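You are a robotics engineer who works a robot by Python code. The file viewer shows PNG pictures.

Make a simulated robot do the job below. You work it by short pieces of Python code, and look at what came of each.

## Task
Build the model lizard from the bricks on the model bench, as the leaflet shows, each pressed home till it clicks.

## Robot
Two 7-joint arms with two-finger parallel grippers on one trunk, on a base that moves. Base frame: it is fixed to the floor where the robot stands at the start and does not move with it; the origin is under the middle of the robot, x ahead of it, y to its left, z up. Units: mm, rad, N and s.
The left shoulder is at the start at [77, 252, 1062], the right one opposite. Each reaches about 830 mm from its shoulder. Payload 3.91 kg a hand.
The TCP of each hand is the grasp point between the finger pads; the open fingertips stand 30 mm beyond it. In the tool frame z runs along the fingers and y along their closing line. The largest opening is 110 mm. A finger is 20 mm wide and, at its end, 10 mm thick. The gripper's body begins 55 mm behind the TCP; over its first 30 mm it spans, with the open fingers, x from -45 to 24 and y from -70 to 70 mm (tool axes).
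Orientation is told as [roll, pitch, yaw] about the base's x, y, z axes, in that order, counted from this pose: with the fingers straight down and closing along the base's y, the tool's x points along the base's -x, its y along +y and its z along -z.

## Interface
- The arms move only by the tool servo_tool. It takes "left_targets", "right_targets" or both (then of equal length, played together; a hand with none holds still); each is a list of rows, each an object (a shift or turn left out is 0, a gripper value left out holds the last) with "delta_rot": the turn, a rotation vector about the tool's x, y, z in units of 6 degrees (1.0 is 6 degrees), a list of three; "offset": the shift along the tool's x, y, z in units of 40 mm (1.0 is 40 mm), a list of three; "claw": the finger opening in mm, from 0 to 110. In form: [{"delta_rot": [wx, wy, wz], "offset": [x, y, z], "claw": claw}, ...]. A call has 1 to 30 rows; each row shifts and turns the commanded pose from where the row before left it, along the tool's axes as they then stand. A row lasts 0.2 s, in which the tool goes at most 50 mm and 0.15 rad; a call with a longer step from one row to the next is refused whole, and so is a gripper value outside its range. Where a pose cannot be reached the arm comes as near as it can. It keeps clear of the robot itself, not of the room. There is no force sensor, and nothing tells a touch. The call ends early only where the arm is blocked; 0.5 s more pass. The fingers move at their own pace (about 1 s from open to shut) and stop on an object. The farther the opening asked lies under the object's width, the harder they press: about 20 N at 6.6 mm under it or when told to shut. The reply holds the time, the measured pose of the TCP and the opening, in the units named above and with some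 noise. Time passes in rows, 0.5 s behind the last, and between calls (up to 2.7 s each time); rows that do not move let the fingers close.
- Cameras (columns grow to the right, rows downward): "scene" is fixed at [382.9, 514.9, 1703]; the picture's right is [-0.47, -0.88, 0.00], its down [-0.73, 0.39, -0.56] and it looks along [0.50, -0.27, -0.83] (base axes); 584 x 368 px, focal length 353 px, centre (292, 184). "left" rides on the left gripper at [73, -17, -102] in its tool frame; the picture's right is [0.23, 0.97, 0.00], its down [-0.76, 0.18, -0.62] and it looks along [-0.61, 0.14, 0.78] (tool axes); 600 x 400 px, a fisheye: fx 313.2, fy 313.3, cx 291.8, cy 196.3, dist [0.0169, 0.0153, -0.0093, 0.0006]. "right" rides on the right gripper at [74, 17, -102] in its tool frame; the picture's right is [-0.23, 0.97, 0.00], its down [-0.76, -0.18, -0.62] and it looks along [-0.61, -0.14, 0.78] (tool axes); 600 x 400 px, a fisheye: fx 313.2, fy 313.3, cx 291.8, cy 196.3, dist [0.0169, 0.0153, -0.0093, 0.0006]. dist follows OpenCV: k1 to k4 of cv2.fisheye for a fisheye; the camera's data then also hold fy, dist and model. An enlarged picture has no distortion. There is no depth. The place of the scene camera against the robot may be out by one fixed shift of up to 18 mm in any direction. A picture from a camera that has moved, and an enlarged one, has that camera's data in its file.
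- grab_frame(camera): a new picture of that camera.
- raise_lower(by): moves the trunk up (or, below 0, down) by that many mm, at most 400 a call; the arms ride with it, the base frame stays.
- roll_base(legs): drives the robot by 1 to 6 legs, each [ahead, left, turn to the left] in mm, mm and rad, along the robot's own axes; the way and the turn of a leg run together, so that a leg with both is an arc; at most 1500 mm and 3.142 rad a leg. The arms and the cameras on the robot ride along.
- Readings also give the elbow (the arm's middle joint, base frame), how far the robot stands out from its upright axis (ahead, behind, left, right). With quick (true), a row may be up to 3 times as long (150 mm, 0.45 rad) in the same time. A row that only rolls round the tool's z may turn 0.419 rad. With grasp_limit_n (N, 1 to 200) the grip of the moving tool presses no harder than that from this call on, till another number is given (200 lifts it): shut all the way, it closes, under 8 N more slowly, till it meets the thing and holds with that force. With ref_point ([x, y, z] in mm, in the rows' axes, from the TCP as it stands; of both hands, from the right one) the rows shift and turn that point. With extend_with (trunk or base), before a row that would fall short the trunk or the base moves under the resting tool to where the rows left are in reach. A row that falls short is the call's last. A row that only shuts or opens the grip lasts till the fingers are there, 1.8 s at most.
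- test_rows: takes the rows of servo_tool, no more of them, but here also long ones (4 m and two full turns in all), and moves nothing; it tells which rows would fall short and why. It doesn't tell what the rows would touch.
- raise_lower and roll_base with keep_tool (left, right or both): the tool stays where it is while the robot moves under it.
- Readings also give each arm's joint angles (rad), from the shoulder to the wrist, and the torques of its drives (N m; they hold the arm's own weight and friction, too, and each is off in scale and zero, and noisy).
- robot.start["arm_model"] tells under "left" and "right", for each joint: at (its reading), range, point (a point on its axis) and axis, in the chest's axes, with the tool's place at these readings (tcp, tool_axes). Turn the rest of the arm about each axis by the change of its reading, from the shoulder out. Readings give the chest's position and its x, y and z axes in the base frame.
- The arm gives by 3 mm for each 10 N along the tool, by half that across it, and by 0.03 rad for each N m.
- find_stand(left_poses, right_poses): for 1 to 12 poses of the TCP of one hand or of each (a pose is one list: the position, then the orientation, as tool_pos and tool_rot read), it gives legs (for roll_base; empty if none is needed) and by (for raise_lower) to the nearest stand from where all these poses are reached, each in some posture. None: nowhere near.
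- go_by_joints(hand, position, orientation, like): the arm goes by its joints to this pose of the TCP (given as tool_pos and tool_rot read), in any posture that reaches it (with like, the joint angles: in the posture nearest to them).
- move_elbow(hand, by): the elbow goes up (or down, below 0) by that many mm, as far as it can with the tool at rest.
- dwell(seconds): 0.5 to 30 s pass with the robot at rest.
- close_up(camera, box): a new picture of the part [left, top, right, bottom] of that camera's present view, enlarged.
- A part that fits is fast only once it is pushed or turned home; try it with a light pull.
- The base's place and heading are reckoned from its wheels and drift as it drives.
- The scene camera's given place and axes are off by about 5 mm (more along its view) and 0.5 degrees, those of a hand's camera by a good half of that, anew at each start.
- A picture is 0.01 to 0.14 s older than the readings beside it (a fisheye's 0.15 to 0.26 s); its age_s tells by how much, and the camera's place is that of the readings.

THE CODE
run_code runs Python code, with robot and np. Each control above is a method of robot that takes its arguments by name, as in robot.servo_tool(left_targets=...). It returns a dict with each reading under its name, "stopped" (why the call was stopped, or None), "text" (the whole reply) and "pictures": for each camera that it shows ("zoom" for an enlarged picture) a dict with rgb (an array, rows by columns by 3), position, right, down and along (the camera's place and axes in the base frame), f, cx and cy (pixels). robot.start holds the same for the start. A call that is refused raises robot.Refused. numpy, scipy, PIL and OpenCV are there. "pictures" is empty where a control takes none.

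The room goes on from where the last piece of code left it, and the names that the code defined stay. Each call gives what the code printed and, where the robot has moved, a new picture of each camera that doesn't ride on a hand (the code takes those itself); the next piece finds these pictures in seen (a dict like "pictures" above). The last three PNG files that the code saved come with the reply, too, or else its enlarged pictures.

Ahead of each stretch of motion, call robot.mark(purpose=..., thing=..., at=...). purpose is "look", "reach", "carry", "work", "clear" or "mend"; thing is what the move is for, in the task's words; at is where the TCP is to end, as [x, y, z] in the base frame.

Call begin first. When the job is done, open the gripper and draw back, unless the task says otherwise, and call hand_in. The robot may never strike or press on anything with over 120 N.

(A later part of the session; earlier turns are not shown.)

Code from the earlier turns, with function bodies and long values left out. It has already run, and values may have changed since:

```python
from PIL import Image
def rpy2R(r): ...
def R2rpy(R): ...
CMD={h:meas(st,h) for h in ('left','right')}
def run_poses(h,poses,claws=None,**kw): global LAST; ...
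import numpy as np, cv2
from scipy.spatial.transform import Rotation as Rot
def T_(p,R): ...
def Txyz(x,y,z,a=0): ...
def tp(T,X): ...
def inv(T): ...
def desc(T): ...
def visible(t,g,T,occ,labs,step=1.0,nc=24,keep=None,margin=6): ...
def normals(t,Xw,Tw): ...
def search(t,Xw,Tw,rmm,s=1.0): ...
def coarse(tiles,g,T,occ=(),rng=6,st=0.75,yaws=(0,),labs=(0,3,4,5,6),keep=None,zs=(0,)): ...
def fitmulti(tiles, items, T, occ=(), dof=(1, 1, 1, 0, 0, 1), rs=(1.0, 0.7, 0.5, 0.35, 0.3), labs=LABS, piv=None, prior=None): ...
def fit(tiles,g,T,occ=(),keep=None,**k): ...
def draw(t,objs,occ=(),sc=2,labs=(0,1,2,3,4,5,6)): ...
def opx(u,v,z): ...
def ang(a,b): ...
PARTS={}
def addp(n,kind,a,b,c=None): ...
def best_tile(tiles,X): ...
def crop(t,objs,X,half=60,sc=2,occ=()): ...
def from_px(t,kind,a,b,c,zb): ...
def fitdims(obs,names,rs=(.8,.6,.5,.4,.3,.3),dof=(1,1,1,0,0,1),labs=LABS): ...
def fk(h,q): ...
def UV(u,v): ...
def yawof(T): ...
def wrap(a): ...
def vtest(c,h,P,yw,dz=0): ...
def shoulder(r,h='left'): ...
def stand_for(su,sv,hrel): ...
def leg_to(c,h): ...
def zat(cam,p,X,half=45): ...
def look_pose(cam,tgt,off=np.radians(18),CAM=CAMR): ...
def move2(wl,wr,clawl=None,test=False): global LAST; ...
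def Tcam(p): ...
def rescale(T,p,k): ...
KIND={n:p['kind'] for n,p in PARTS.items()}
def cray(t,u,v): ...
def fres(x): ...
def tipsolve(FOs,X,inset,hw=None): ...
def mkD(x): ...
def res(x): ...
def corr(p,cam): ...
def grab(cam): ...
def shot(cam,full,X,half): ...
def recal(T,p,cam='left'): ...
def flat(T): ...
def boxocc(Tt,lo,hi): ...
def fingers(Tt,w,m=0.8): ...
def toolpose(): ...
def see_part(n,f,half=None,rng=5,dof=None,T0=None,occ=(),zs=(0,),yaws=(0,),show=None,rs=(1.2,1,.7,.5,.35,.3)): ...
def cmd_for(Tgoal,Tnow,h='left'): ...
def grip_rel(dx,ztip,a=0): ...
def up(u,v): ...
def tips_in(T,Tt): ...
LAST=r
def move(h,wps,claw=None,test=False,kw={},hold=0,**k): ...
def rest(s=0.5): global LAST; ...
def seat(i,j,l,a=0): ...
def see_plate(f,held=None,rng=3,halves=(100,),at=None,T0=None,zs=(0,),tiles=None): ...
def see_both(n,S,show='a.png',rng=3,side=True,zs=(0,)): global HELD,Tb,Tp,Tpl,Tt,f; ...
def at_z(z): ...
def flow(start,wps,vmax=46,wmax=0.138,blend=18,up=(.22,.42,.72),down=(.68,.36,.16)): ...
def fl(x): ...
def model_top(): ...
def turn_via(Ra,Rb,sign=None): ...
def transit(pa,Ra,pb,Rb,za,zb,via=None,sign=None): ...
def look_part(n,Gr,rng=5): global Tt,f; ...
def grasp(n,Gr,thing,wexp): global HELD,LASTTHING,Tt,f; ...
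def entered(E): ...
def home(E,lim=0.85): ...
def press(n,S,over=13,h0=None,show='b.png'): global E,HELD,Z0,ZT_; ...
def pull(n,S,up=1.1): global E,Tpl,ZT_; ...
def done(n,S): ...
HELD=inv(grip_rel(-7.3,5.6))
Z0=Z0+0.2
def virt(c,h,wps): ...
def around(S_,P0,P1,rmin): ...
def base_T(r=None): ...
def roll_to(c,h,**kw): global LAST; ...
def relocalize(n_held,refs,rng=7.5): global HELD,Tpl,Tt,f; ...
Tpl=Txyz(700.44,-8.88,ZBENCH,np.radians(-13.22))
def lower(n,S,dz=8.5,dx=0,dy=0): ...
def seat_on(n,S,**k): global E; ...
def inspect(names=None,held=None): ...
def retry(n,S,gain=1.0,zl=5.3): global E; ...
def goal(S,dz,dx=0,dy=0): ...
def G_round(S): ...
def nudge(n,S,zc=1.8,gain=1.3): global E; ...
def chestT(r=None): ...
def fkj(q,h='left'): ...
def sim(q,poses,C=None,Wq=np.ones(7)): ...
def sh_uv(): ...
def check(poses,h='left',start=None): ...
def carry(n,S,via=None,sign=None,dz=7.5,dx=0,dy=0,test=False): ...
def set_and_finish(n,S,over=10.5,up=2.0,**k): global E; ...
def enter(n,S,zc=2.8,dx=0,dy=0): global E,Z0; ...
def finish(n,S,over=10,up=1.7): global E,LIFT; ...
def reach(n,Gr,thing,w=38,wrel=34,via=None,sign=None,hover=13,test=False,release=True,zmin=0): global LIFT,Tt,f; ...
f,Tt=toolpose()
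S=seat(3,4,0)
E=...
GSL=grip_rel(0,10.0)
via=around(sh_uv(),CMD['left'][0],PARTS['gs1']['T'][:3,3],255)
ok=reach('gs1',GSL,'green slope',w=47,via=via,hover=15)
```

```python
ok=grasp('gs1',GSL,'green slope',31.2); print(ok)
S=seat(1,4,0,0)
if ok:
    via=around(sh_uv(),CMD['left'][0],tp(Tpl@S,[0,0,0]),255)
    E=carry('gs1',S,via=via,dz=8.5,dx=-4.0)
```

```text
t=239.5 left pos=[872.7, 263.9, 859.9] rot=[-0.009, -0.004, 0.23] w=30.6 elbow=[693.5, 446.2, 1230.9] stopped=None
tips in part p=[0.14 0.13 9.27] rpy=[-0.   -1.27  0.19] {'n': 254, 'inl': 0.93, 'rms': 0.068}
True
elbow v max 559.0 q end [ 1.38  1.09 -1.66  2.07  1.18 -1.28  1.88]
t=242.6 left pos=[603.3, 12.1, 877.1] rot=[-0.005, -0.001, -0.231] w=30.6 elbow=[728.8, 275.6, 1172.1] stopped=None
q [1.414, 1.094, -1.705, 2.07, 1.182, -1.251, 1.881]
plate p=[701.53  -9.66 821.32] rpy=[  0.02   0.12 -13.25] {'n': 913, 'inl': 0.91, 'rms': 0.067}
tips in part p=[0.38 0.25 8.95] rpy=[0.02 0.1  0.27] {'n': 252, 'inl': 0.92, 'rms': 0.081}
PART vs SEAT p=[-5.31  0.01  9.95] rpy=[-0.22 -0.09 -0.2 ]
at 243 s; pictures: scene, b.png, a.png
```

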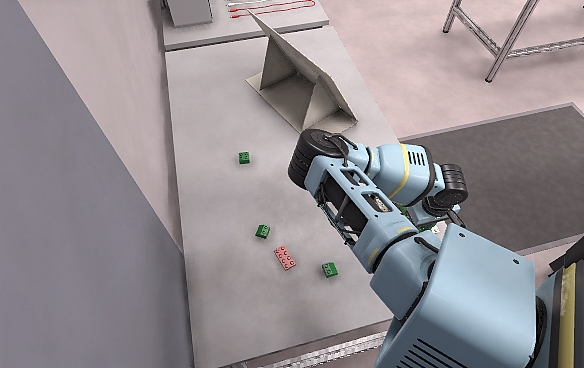

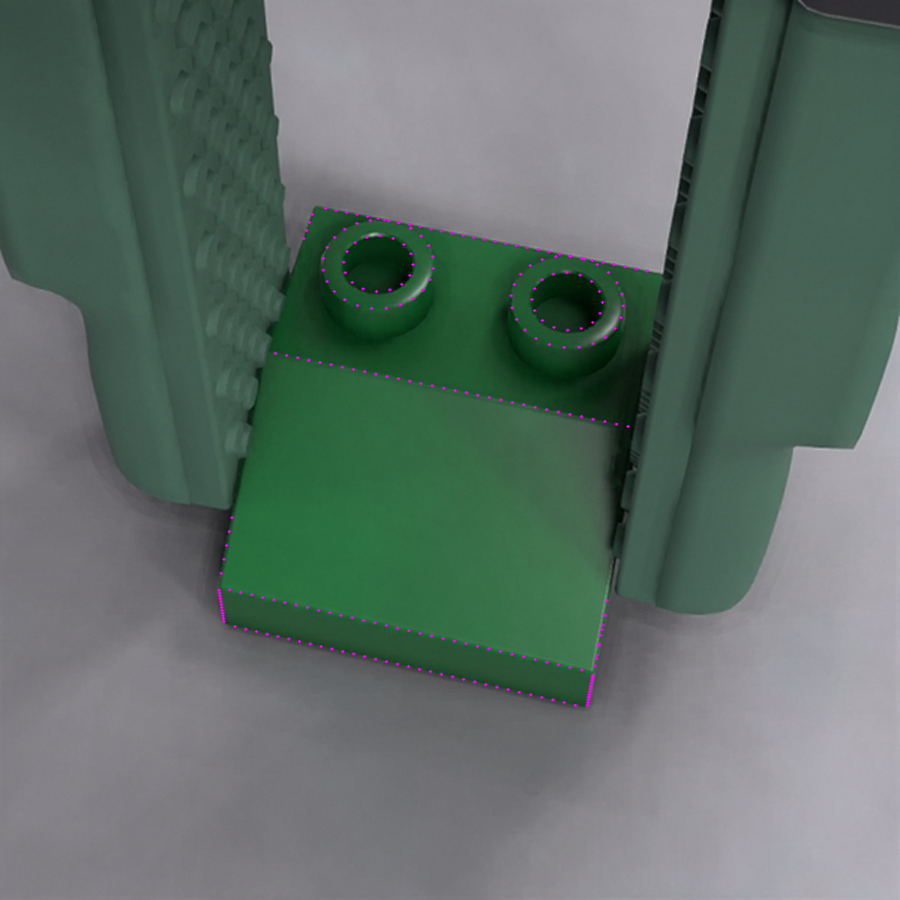

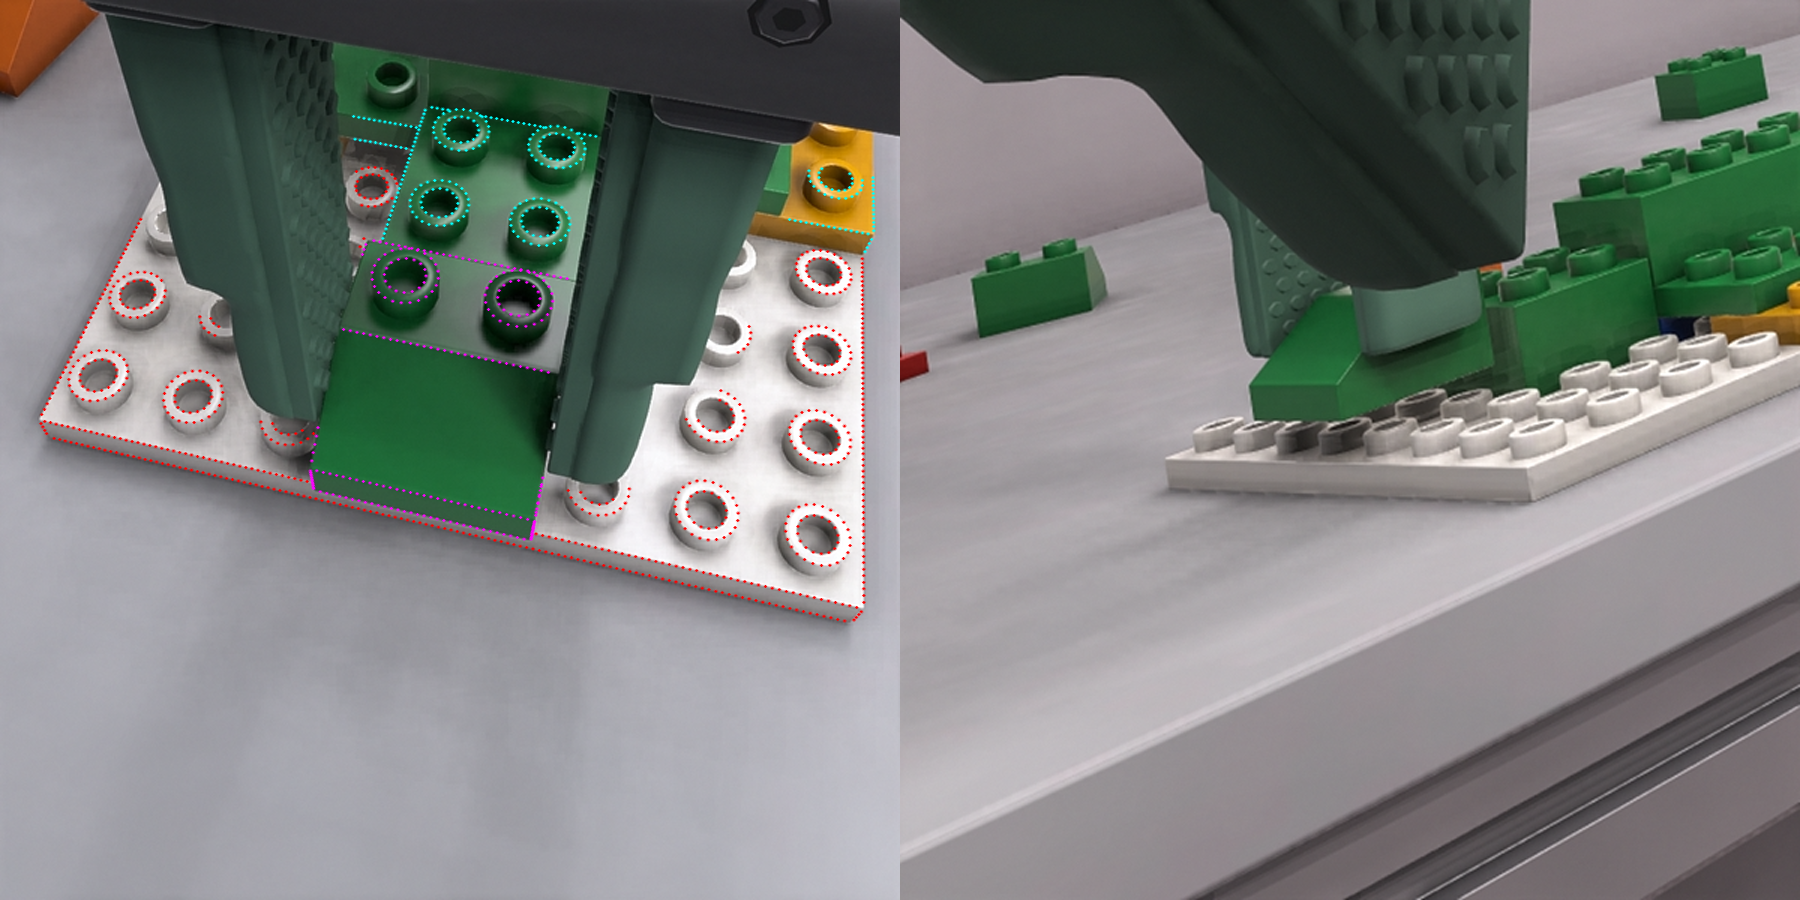

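```python
def set_and_finish(n,S,over=10.5,up=2.0,**k):
    global E
    E=enter(n,S,**k); ok=entered(E); print('entered',ok)
    if not ok and E[2,3]<4.9 and np.hypot(E[0,3],E[1,3])<0.85: ok=nudge(n,S,zc=2.2,gain=1.15)
    return ok and finish(n,S,over=over,up=up)
ok=set_and_finish('gs1',S,over=5.5,up=2.2); print(ok)
```

```text
t=243.6 left pos=[609.9, 9.4, 873.4] rot=[-0.005, -0.001, -0.231] w=30.6 elbow=[726.4, 273.6, 1170.1] stopped=None
plate p=[701.09 -11.52 821.41] rpy=[ -0.     0.04 -13.24] {'n': 1062, 'inl': 0.91, 'rms': 0.072}
tips in part p=[0.37 0.19 9.01] rpy=[-0.09 -0.17  0.18] {'n': 253, 'inl': 0.91, 'rms': 0.082}
PART vs SEAT p=[ 0.43 -0.14  7.25] rpy=[-0.11  0.16 -0.1 ]
t=245.0 left pos=[608.8, 10.5, 870.7] rot=[-0.005, -0.002, -0.231] w=30.6 elbow=[726.4, 273.5, 1169.1] stopped=None
plate p=[702.04 -11.54 822.72] rpy=[ -0.08   0.06 -13.37] {'n': 995, 'inl': 0.89, 'rms': 0.068}
tips in part p=[0.35 0.23 9.06] rpy=[-0.12  0.02  0.19] {'n': 252, 'inl': 0.9, 'rms': 0.074}
PART vs SEAT p=[0.14 0.04 3.57] rpy=[-0.04 -0.07 -0.06]
entered True
t=246.5 left pos=[608.8, 10.6, 866.6] rot=[-0.004, -0.003, -0.23] w=30.6 elbow=[729.9, 274.3, 1170.3] stopped=None
plate p=[702.56 -10.44 822.78] rpy=[ -0.07   0.07 -13.33] {'n': 871, 'inl': 0.93, 'rms': 0.068}
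tips in part p=[0.2  0.14 9.34] rpy=[-0.52 -0.23 -0.12] {'n': 245, 'inl': 0.92, 'rms': 0.077}
PART vs SEAT p=[ 0.23  0.16 -0.06] rpy=[0.38 0.15 0.24]
torques [8.86, 2.92, 4.37, 0.36, -0.16, 0.9, 0.1]
t=247.9 left pos=[609.3, 10.5, 869.8] rot=[-0.007, 0.0, -0.23] w=30.6 elbow=[728.8, 273.4, 1170.7] stopped=None
plate p=[702.17 -10.68 824.15] rpy=[ -0.1    0.58 -13.36] {'n': 876, 'inl': 0.93, 'rms': 0.067}
tips in part p=[0.21 0.15 9.28] rpy=[-0.52 -0.23 -0.15] {'n': 245, 'inl': 0.93, 'rms': 0.08}
PART vs SEAT p=[0.24 0.17 0.02] rpy=[ 0.33 -0.17  0.28]
lift 2.3
True
at 248 s; pictures: scene, b.png, a.png
```

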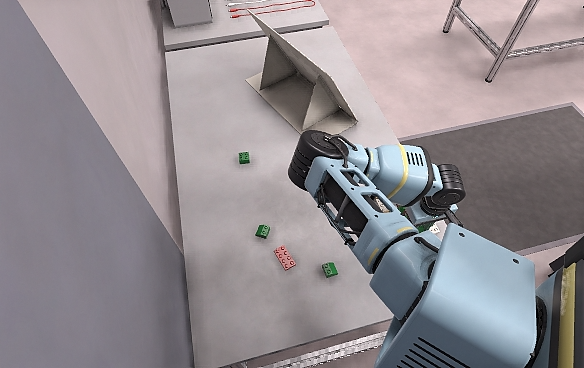

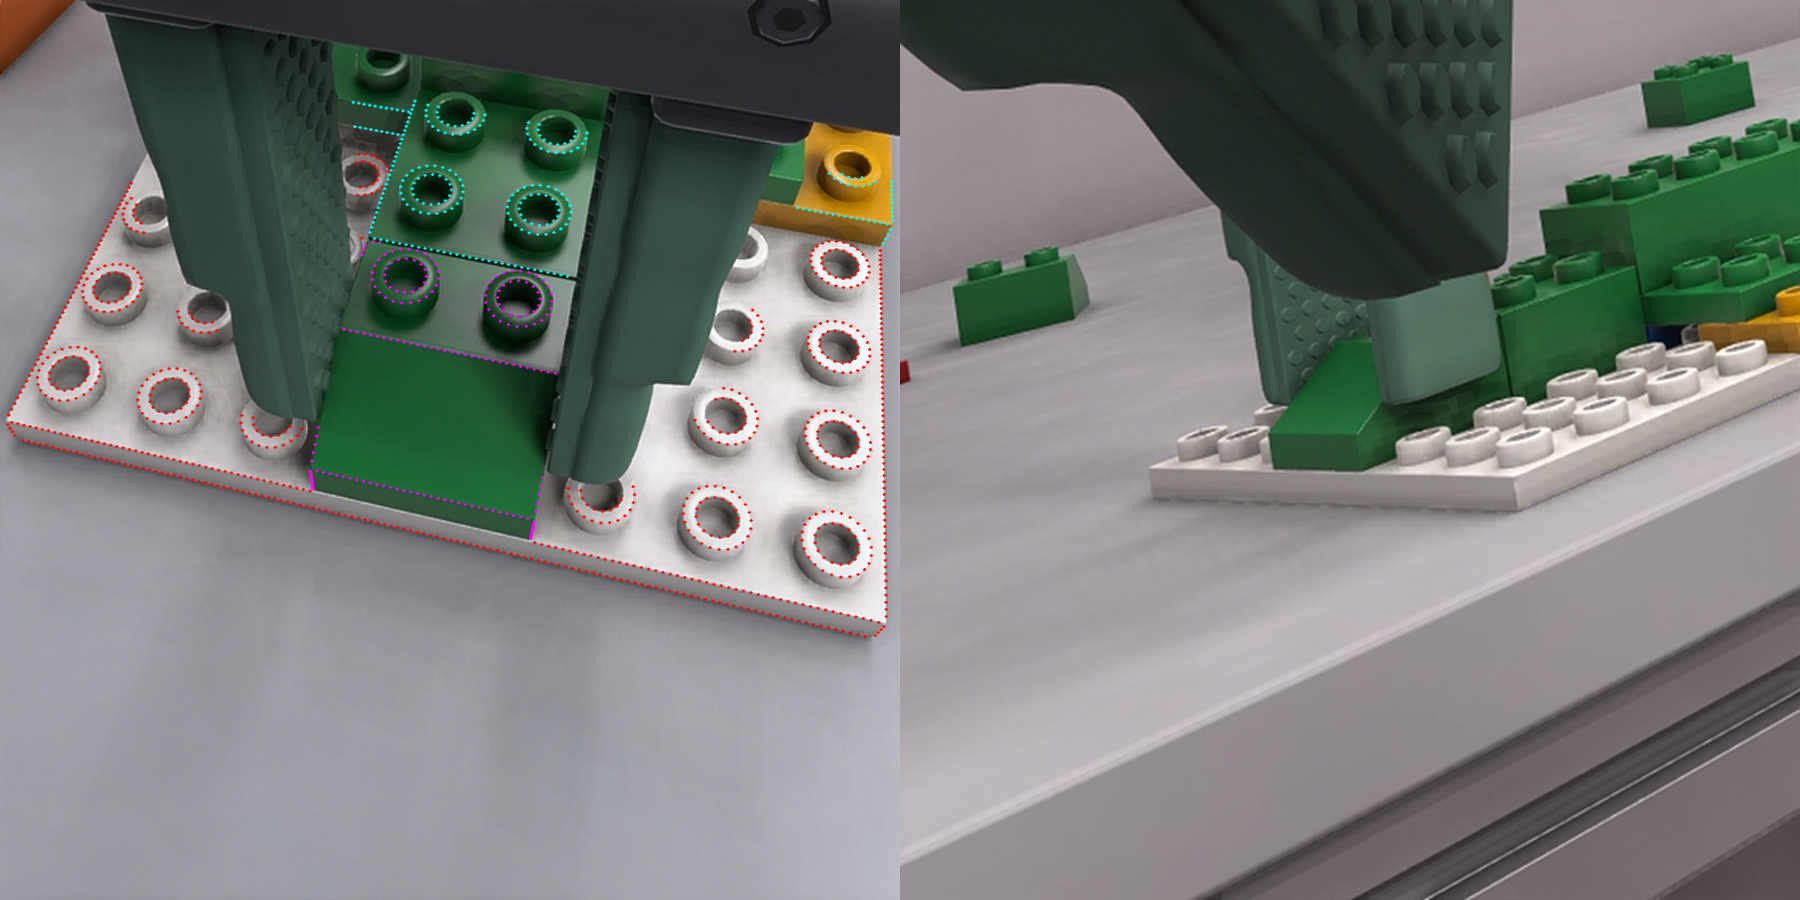

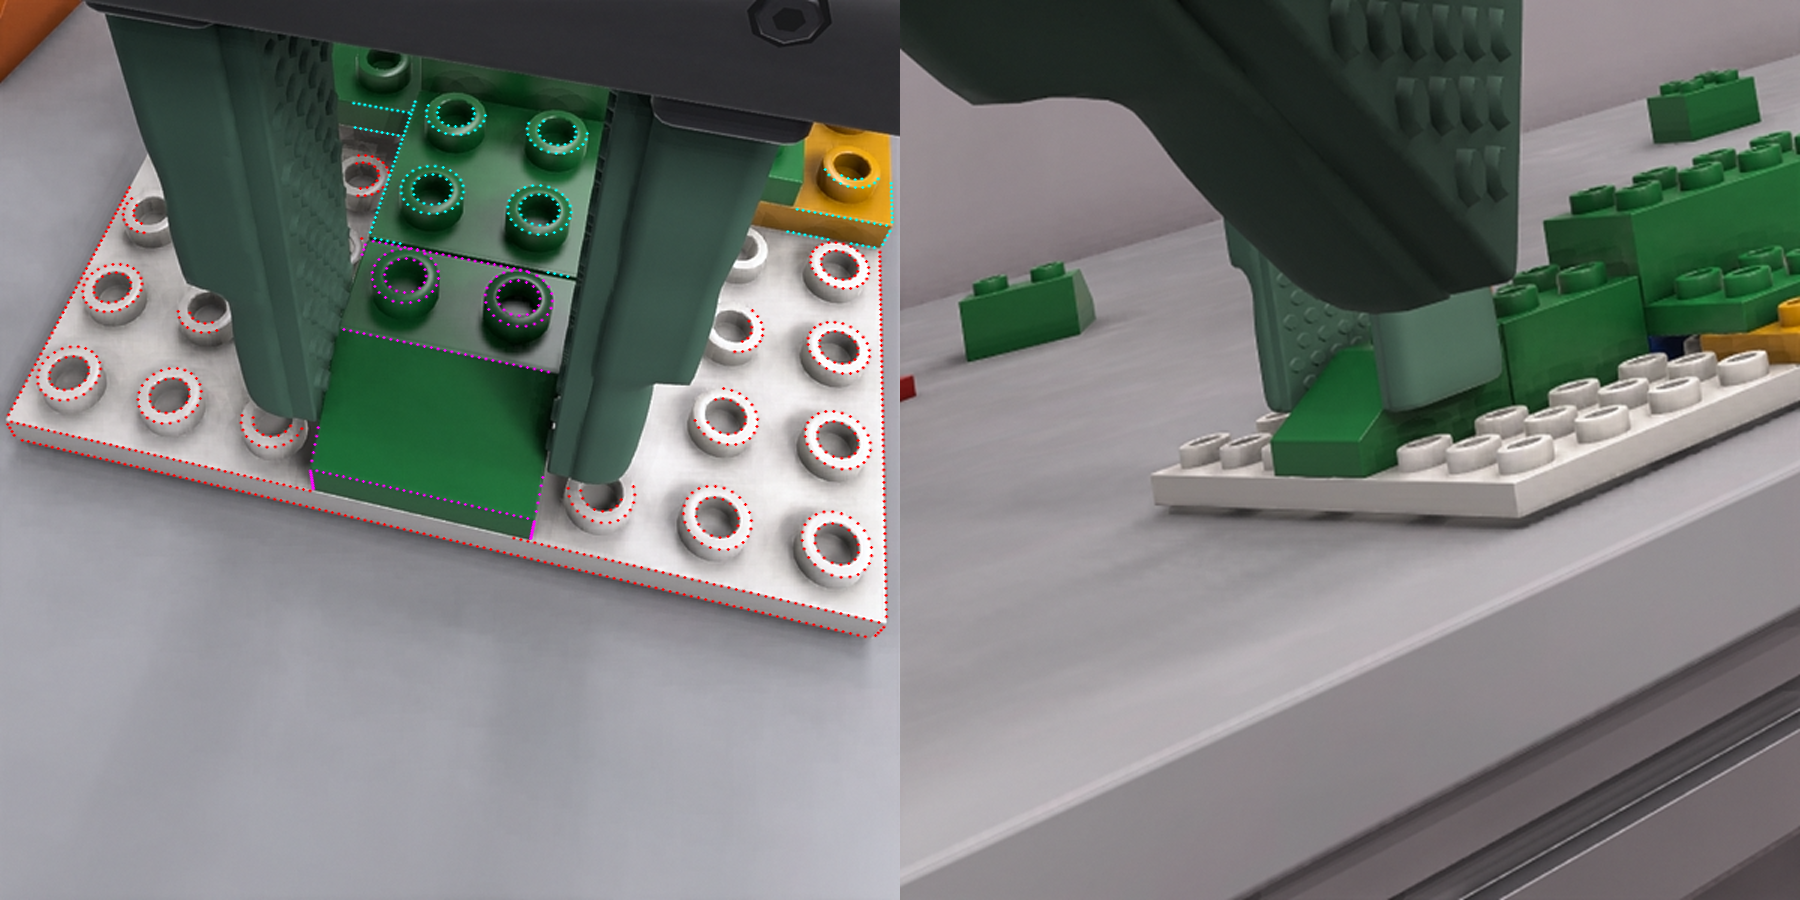

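```python
via=around(sh_uv(),CMD['left'][0],PARTS['gs2']['T'][:3,3],255)
ok=reach('gs2',GSL,'green slope',w=47,wrel=42,via=via,hover=15); print(ok)
```

```text
elbow v max 612.0 q end [ 1.38  1.97 -1.92  1.75  1.61 -0.84 -1.58]
t=249.0 left pos=[607.9, 10.3, 867.6] rot=[-0.005, -0.004, -0.23] w=41.6 elbow=[728.9, 272.9, 1169.2] stopped=None
t=253.4 left pos=[813.6, 378.4, 875.3] rot=[0.0, -0.005, -2.386] w=46.5 elbow=[632.0, 522.0, 1269.8] stopped=None
elbow uv [ 90. 608.] q [1.386, 1.962, -1.923, 1.737, 1.628, -0.833, -1.602]
gs2 p=[811.48 379.32 822.35] rpy=[   0.      0.   -136.58] {'n': 340, 'inl': 0.93, 'rms': 0.071} moved [-0.6  1.   0.7]
tips in part p=[-1.57  0.06 23.83] rpy=[ 0.11 -0.16 -0.02]
True
at 254 s; pictures: scene, a.png
```

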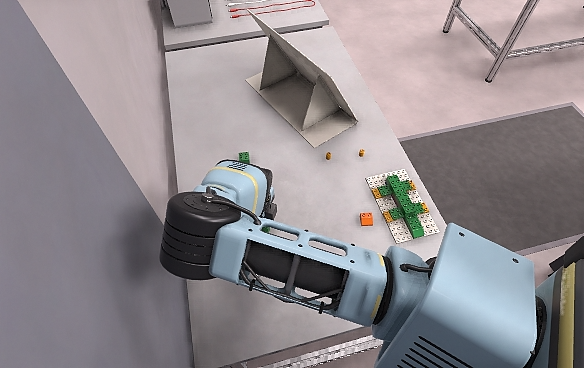

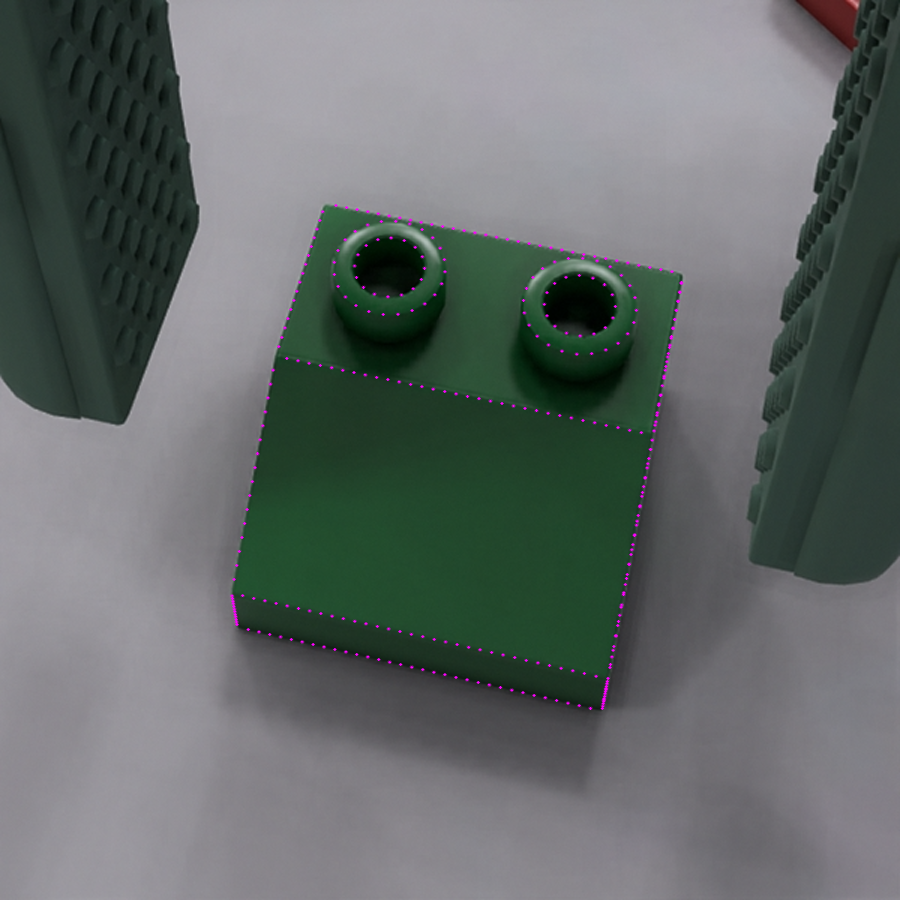

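```python
ok=grasp('gs2',GSL,'green slope',30.8); print(ok)
S=seat(3,4,3,0)
if ok:
    via=around(sh_uv(),CMD['left'][0],tp(Tpl@S,[0,0,0]),255)
    E=carry('gs2',S,via=via,dz=8.5,dx=-3.5)
```

```text
t=255.2 left pos=[811.8, 376.8, 862.1] rot=[-0.001, 0.001, -2.385] w=30.8 elbow=[640.5, 513.8, 1265.5] stopped=None
tips in part p=[ 0.44  0.32 10.25] rpy=[ 0.36 -0.44 -0.11] {'n': 255, 'inl': 0.92, 'rms': 0.074}
True
elbow v max 613.0 q end [ 1.44  1.12 -1.64  2.01  1.26 -1.29  1.76]
t=259.5 left pos=[636.4, 4.1, 896.0] rot=[-0.007, 0.002, -0.236] w=30.7 elbow=[730.2, 283.9, 1182.2] stopped=None
q [1.414, 1.127, -1.627, 2.002, 1.258, -1.285, 1.749]
plate p=[701.77 -11.63 822.99] rpy=[ -0.08   0.02 -13.32] {'n': 1982, 'inl': 0.94, 'rms': 0.074}
tips in part p=[0.65 0.36 9.87] rpy=[ 0.53  0.26 -0.22] {'n': 255, 'inl': 0.94, 'rms': 0.079}
PART vs SEAT p=[-2.9   0.17  9.98] rpy=[-0.79 -0.15  0.03]
at 260 s; pictures: scene, b.png, a.png
```

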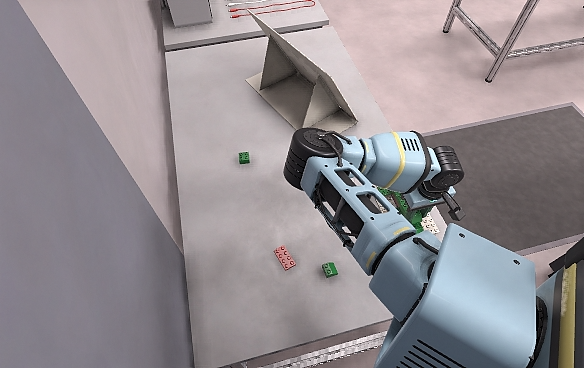

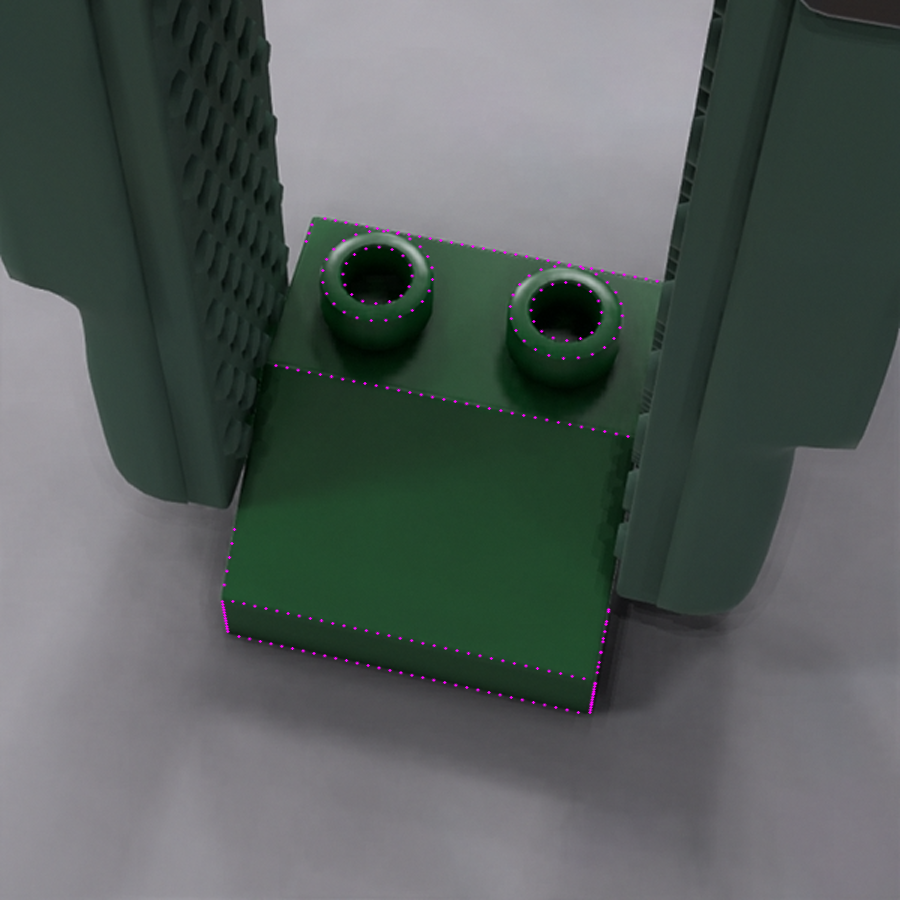

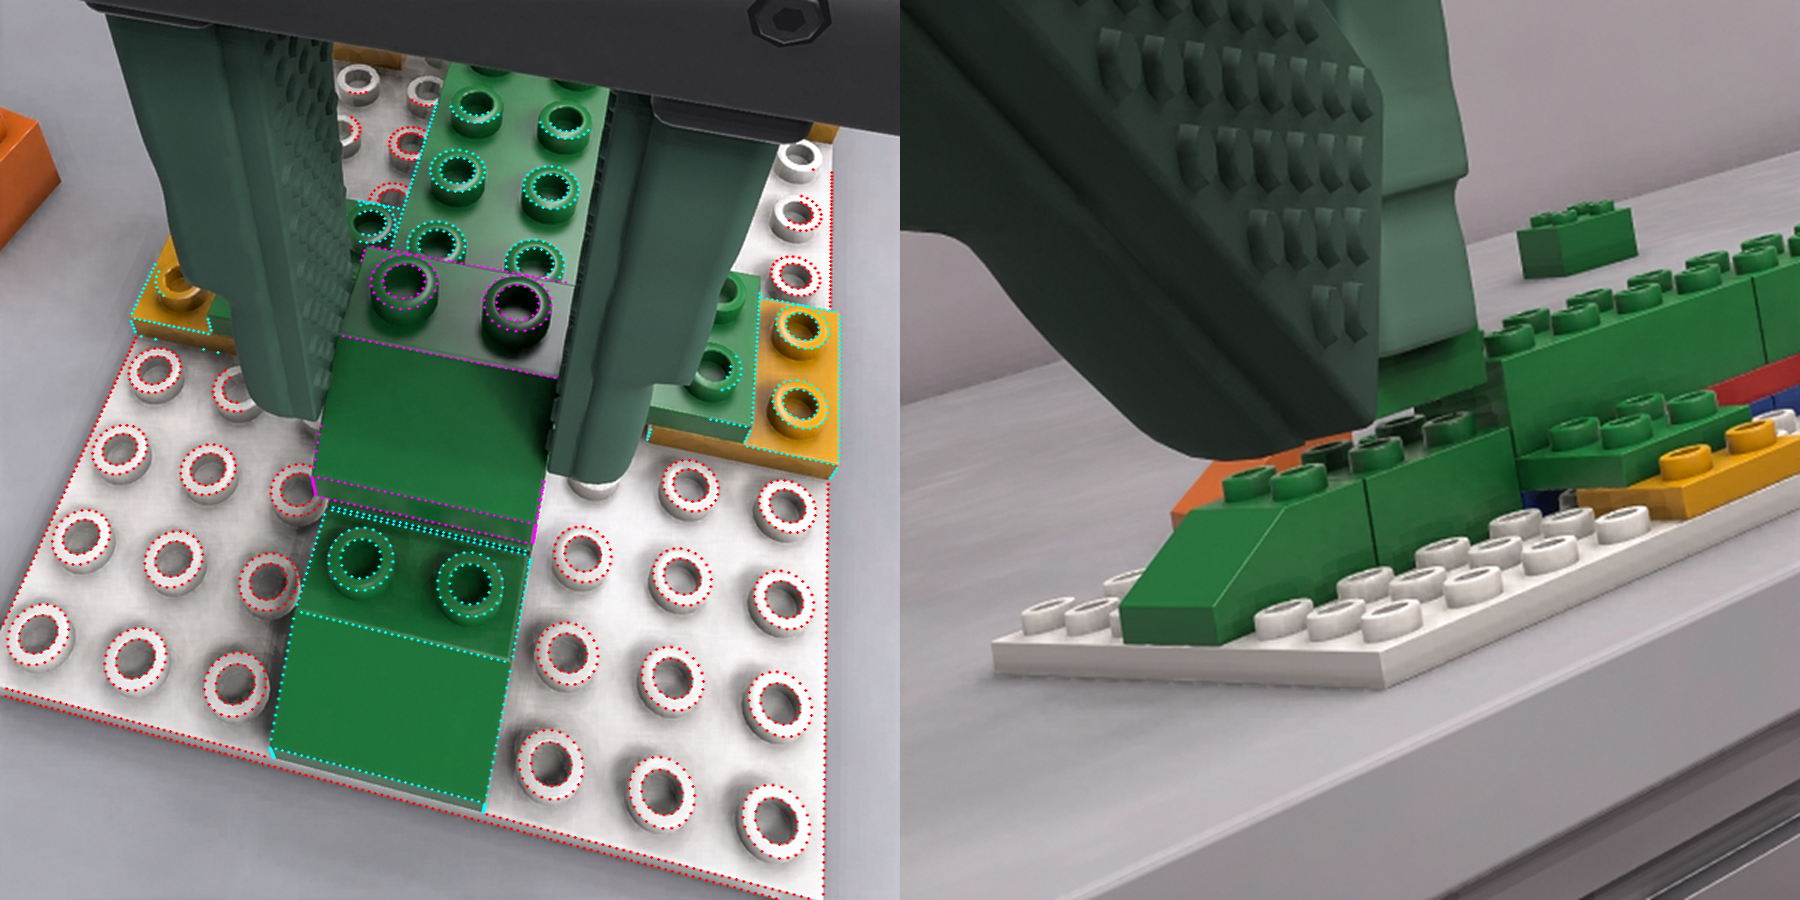

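```python
ok=set_and_finish('gs2',S,over=6,up=1.8); print(ok)
```

```text
t=260.6 left pos=[640.0, 3.6, 893.1] rot=[-0.007, 0.002, -0.236] w=30.7 elbow=[729.7, 284.0, 1180.9] stopped=None
plate p=[700.97 -11.01 822.25] rpy=[ -0.12   0.1  -13.29] {'n': 2005, 'inl': 0.93, 'rms': 0.077}
tips in part p=[0.84 0.63 9.51] rpy=[ 1.22  0.56 -0.02] {'n': 255, 'inl': 0.88, 'rms': 0.091}
PART vs SEAT p=[-0.14  0.1   7.61] rpy=[-1.46 -0.45 -0.14]
t=262.0 left pos=[640.2, 2.5, 891.8] rot=[0.023, 0.005, -0.23] w=30.7 elbow=[728.2, 279.2, 1175.6] stopped=None
plate p=[702.66 -11.07 822.98] rpy=[  0.     0.08 -13.22] {'n': 1947, 'inl': 0.93, 'rms': 0.076}
tips in part p=[ 0.29  0.23 10.64] rpy=[ 0.41 -0.07 -0.06] {'n': 255, 'inl': 0.89, 'rms': 0.071}
PART vs SEAT p=[0.25 0.03 2.93] rpy=[1.1  0.54 0.08]
entered True
t=263.7 left pos=[640.0, 1.4, 886.8] rot=[0.023, 0.003, -0.231] w=30.7 elbow=[729.3, 272.5, 1179.7] stopped=None
plate p=[701.02 -11.82 821.95] rpy=[ -0.16   0.03 -13.27] {'n': 1880, 'inl': 0.92, 'rms': 0.074}
tips in part p=[ 0.57  0.22 10.21] rpy=[ 0.47 -0.71 -0.01] {'n': 255, 'inl': 0.91, 'rms': 0.079}
PART vs SEAT p=[-0.17  0.04  0.42] rpy=[0.96 1.02 0.01]
torques [8.79, 2.91, 3.83, -0.08, -0.3, 0.93, 0.09]
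False
at 264 s; pictures: scene, a.png, b.png
```

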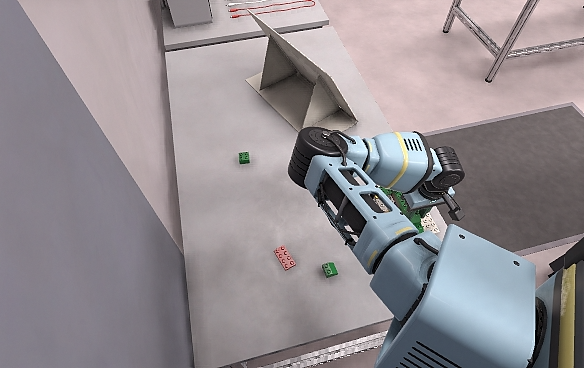

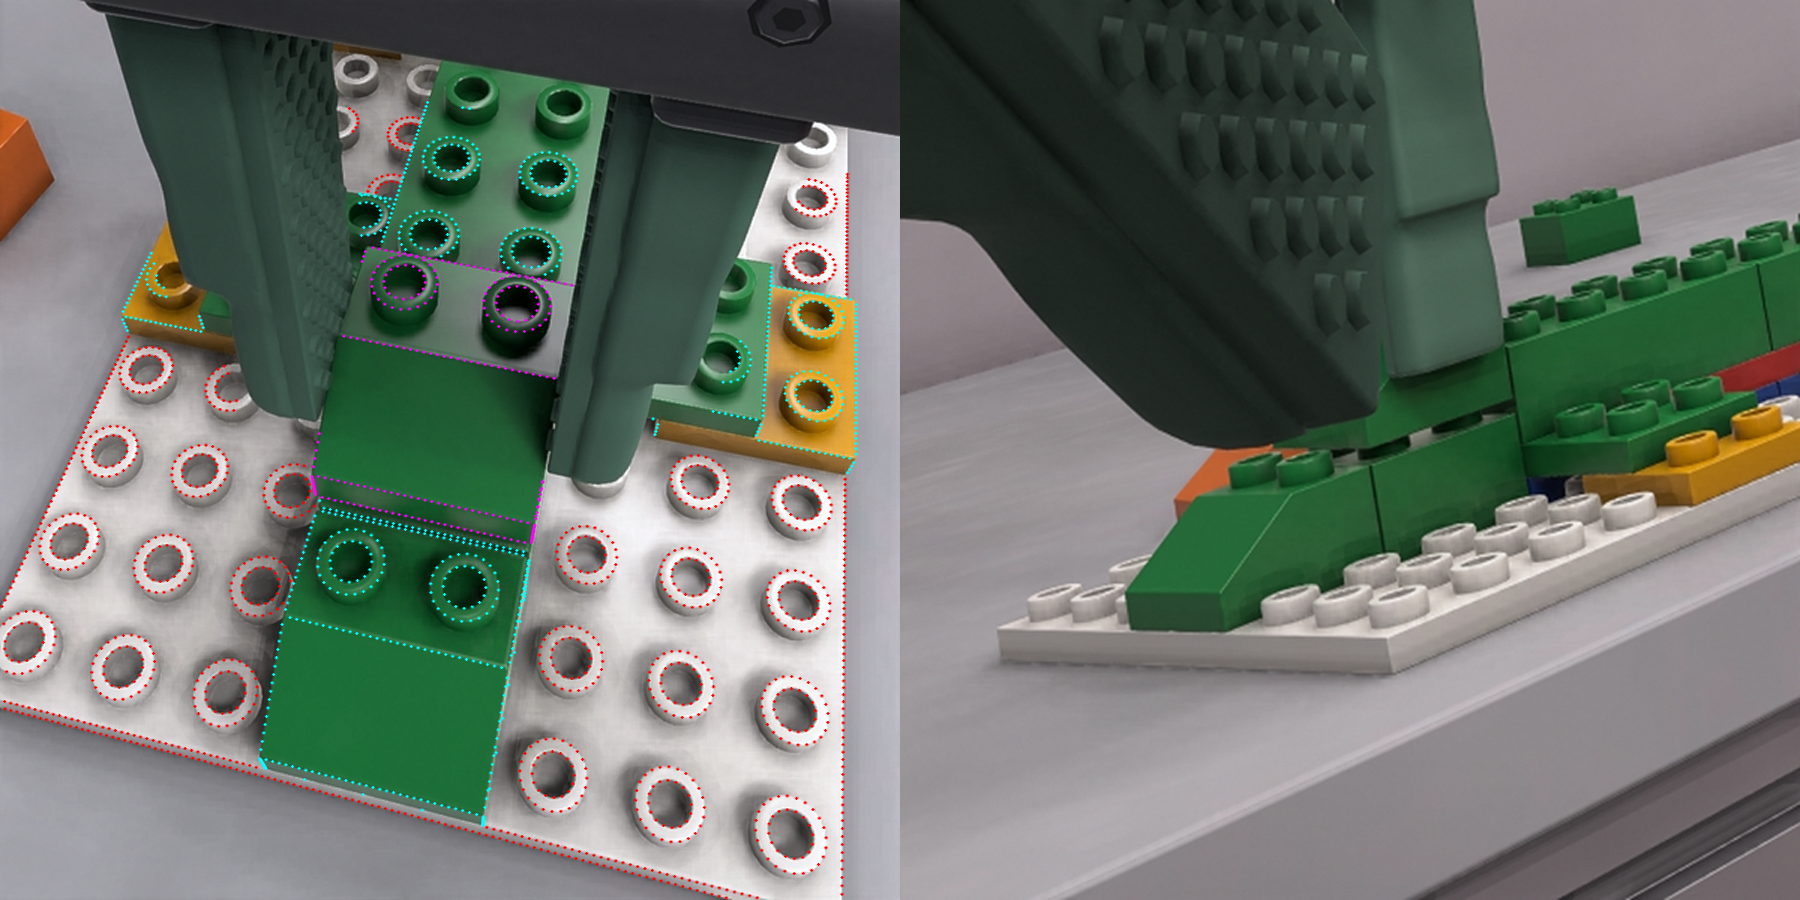

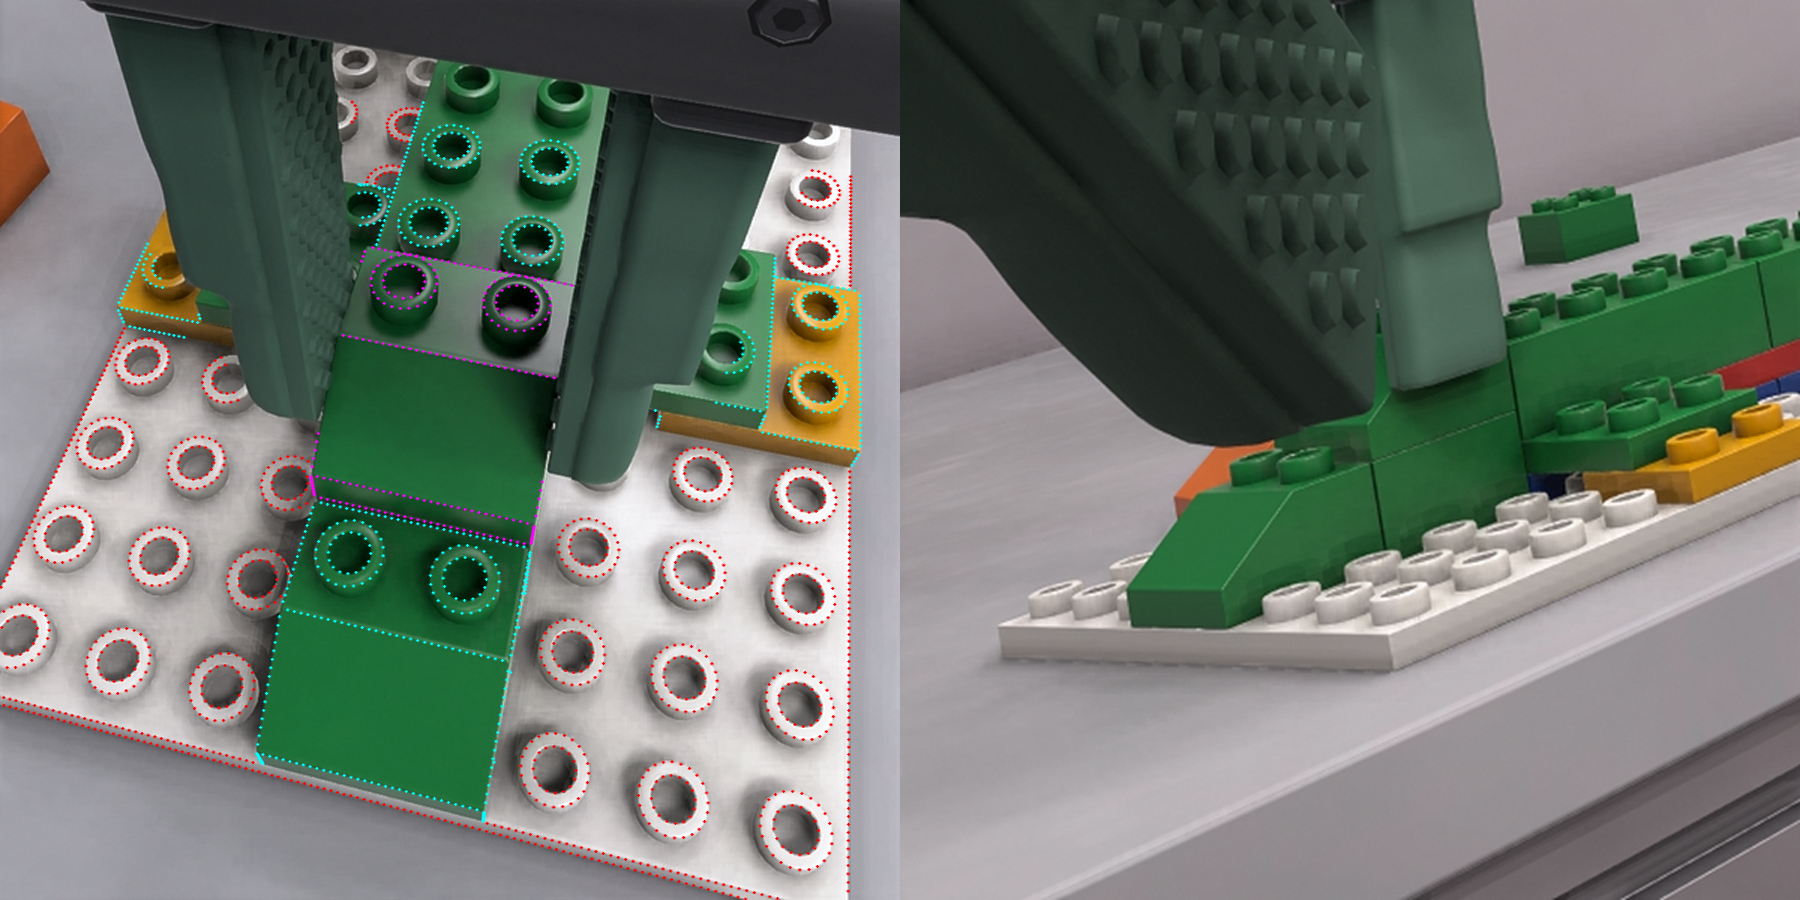

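```python
def held_avg(n,k=5):
    ps=[];rs=[]
    for i in range(k):
        f_,Tt_=toolpose(); T_1,q,_=see_part(n,f_,T0=Tt_@HELD,rng=0,dof=(1,1,1,1,1,int(KIND[n][0]!='round')),rs=(.7,.5,.35,.3))
        H=inv(Tt_)@T_1; ps.append(H[:3,3]); rs.append(H[:3,:3])
    return T_(np.median(ps,0),Rot.from_matrix(np.array(rs)).mean().as_matrix())
Ha=held_avg('gs2',6); print(desc(tips_in(Tt@Ha,Tt)), desc(inv(Tb@S)@Tt@Ha))
Ec=inv(Tb@S)@Tt@Ha
Tg=Tb@S@Txyz(Ec[0,3],Ec[1,3],Ec[2,3],yawof(Ec))@inv(Ha)
p,R=cmd_for(Tg,Tt); print(p-CMD['left'][0],np.degrees(R2rpy(R)),np.degrees(R2rpy(CMD['left'][1])))
```

```text
p=[ 0.55  0.23 10.31] rpy=[ 0.36 -0.66 -0.1 ] p=[-0.14  0.05  0.32] rpy=[1.08 0.97 0.1 ]
[-0.48969222  0.89497411  0.01376203] [  0.38230364  -0.52383495 -13.08189323] [  1.46378331   0.4425101  -13.09522337]
at 264 s; pictures: 1072_zoom.png, 1074_zoom.png, 1076_zoom.png
```

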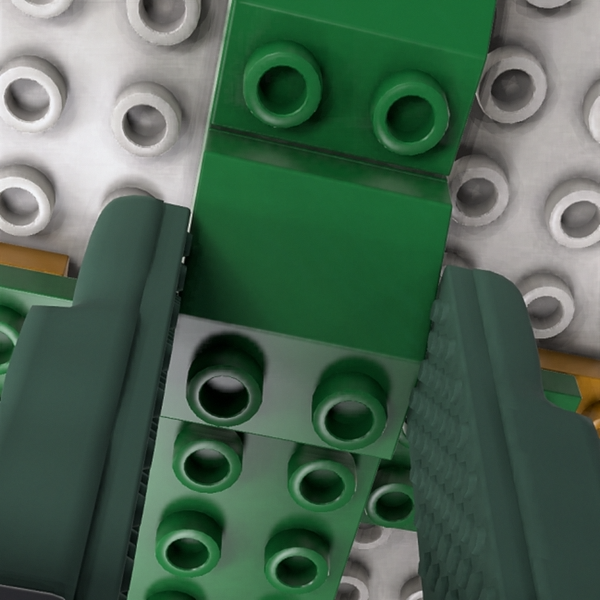

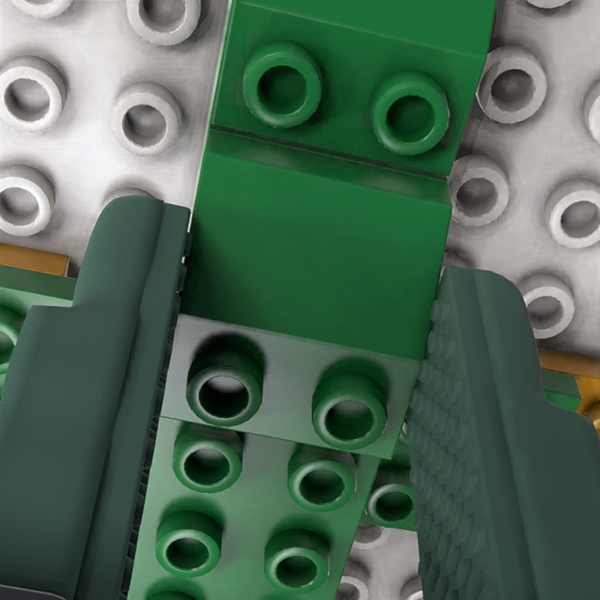

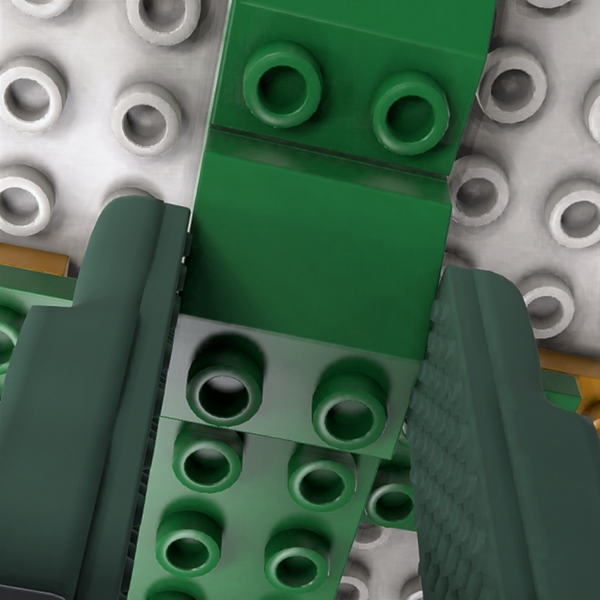

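```python
HELD=Ha
Rn=rpy2R(np.radians([0.2,-0.2,-13.09])); Rc=CMD['left'][1]
piv=np.array([0,0,40.3]); pn=CMD['left'][0]+Rc@piv-Rn@piv
print(pn-CMD['left'][0])
robot.mark(purpose='mend',thing='green slope',at=fl(np.r_[pn[:2],Z0]))
d0=HELD[2,3]
run_poses('left',[(pn+[0,0,-0.7],Rn),(pn+[0,0,-1.5],Rn)]); rest()
E=see_both('gs2',S,rng=1.2,show='b.png'); Z0=Z0-(d0-HELD[2,3]); print(home(E))
fr=grab('right'); t=shot('right',fr,tp(Tb@S,[0,-16,3]),20)
Image.fromarray(cv2.resize(np.asarray(t['rgb'])[::-1,::-1],(1000,1000),interpolation=cv2.INTER_CUBIC)).save('a.png')
```

```text
[-0.2386821   0.96803184  0.01386151]
t=264.7 left pos=[639.6, 2.5, 887.2] rot=[0.004, -0.003, -0.233] w=30.8 elbow=[729.9, 278.4, 1178.3] stopped=None
plate p=[701.86 -13.07 822.3 ] rpy=[ -0.19   0.04 -13.31] {'n': 1876, 'inl': 0.93, 'rms': 0.076}
tips in part p=[ 0.58  0.23 10.13] rpy=[ 0.51 -1.04  0.05] {'n': 255, 'inl': 0.92, 'rms': 0.082}
PART vs SEAT p=[-0.09 -0.02  0.08] rpy=[-0.07  0.9  -0.09]
False
at 265 s; pictures: scene, b.png, a.png
```

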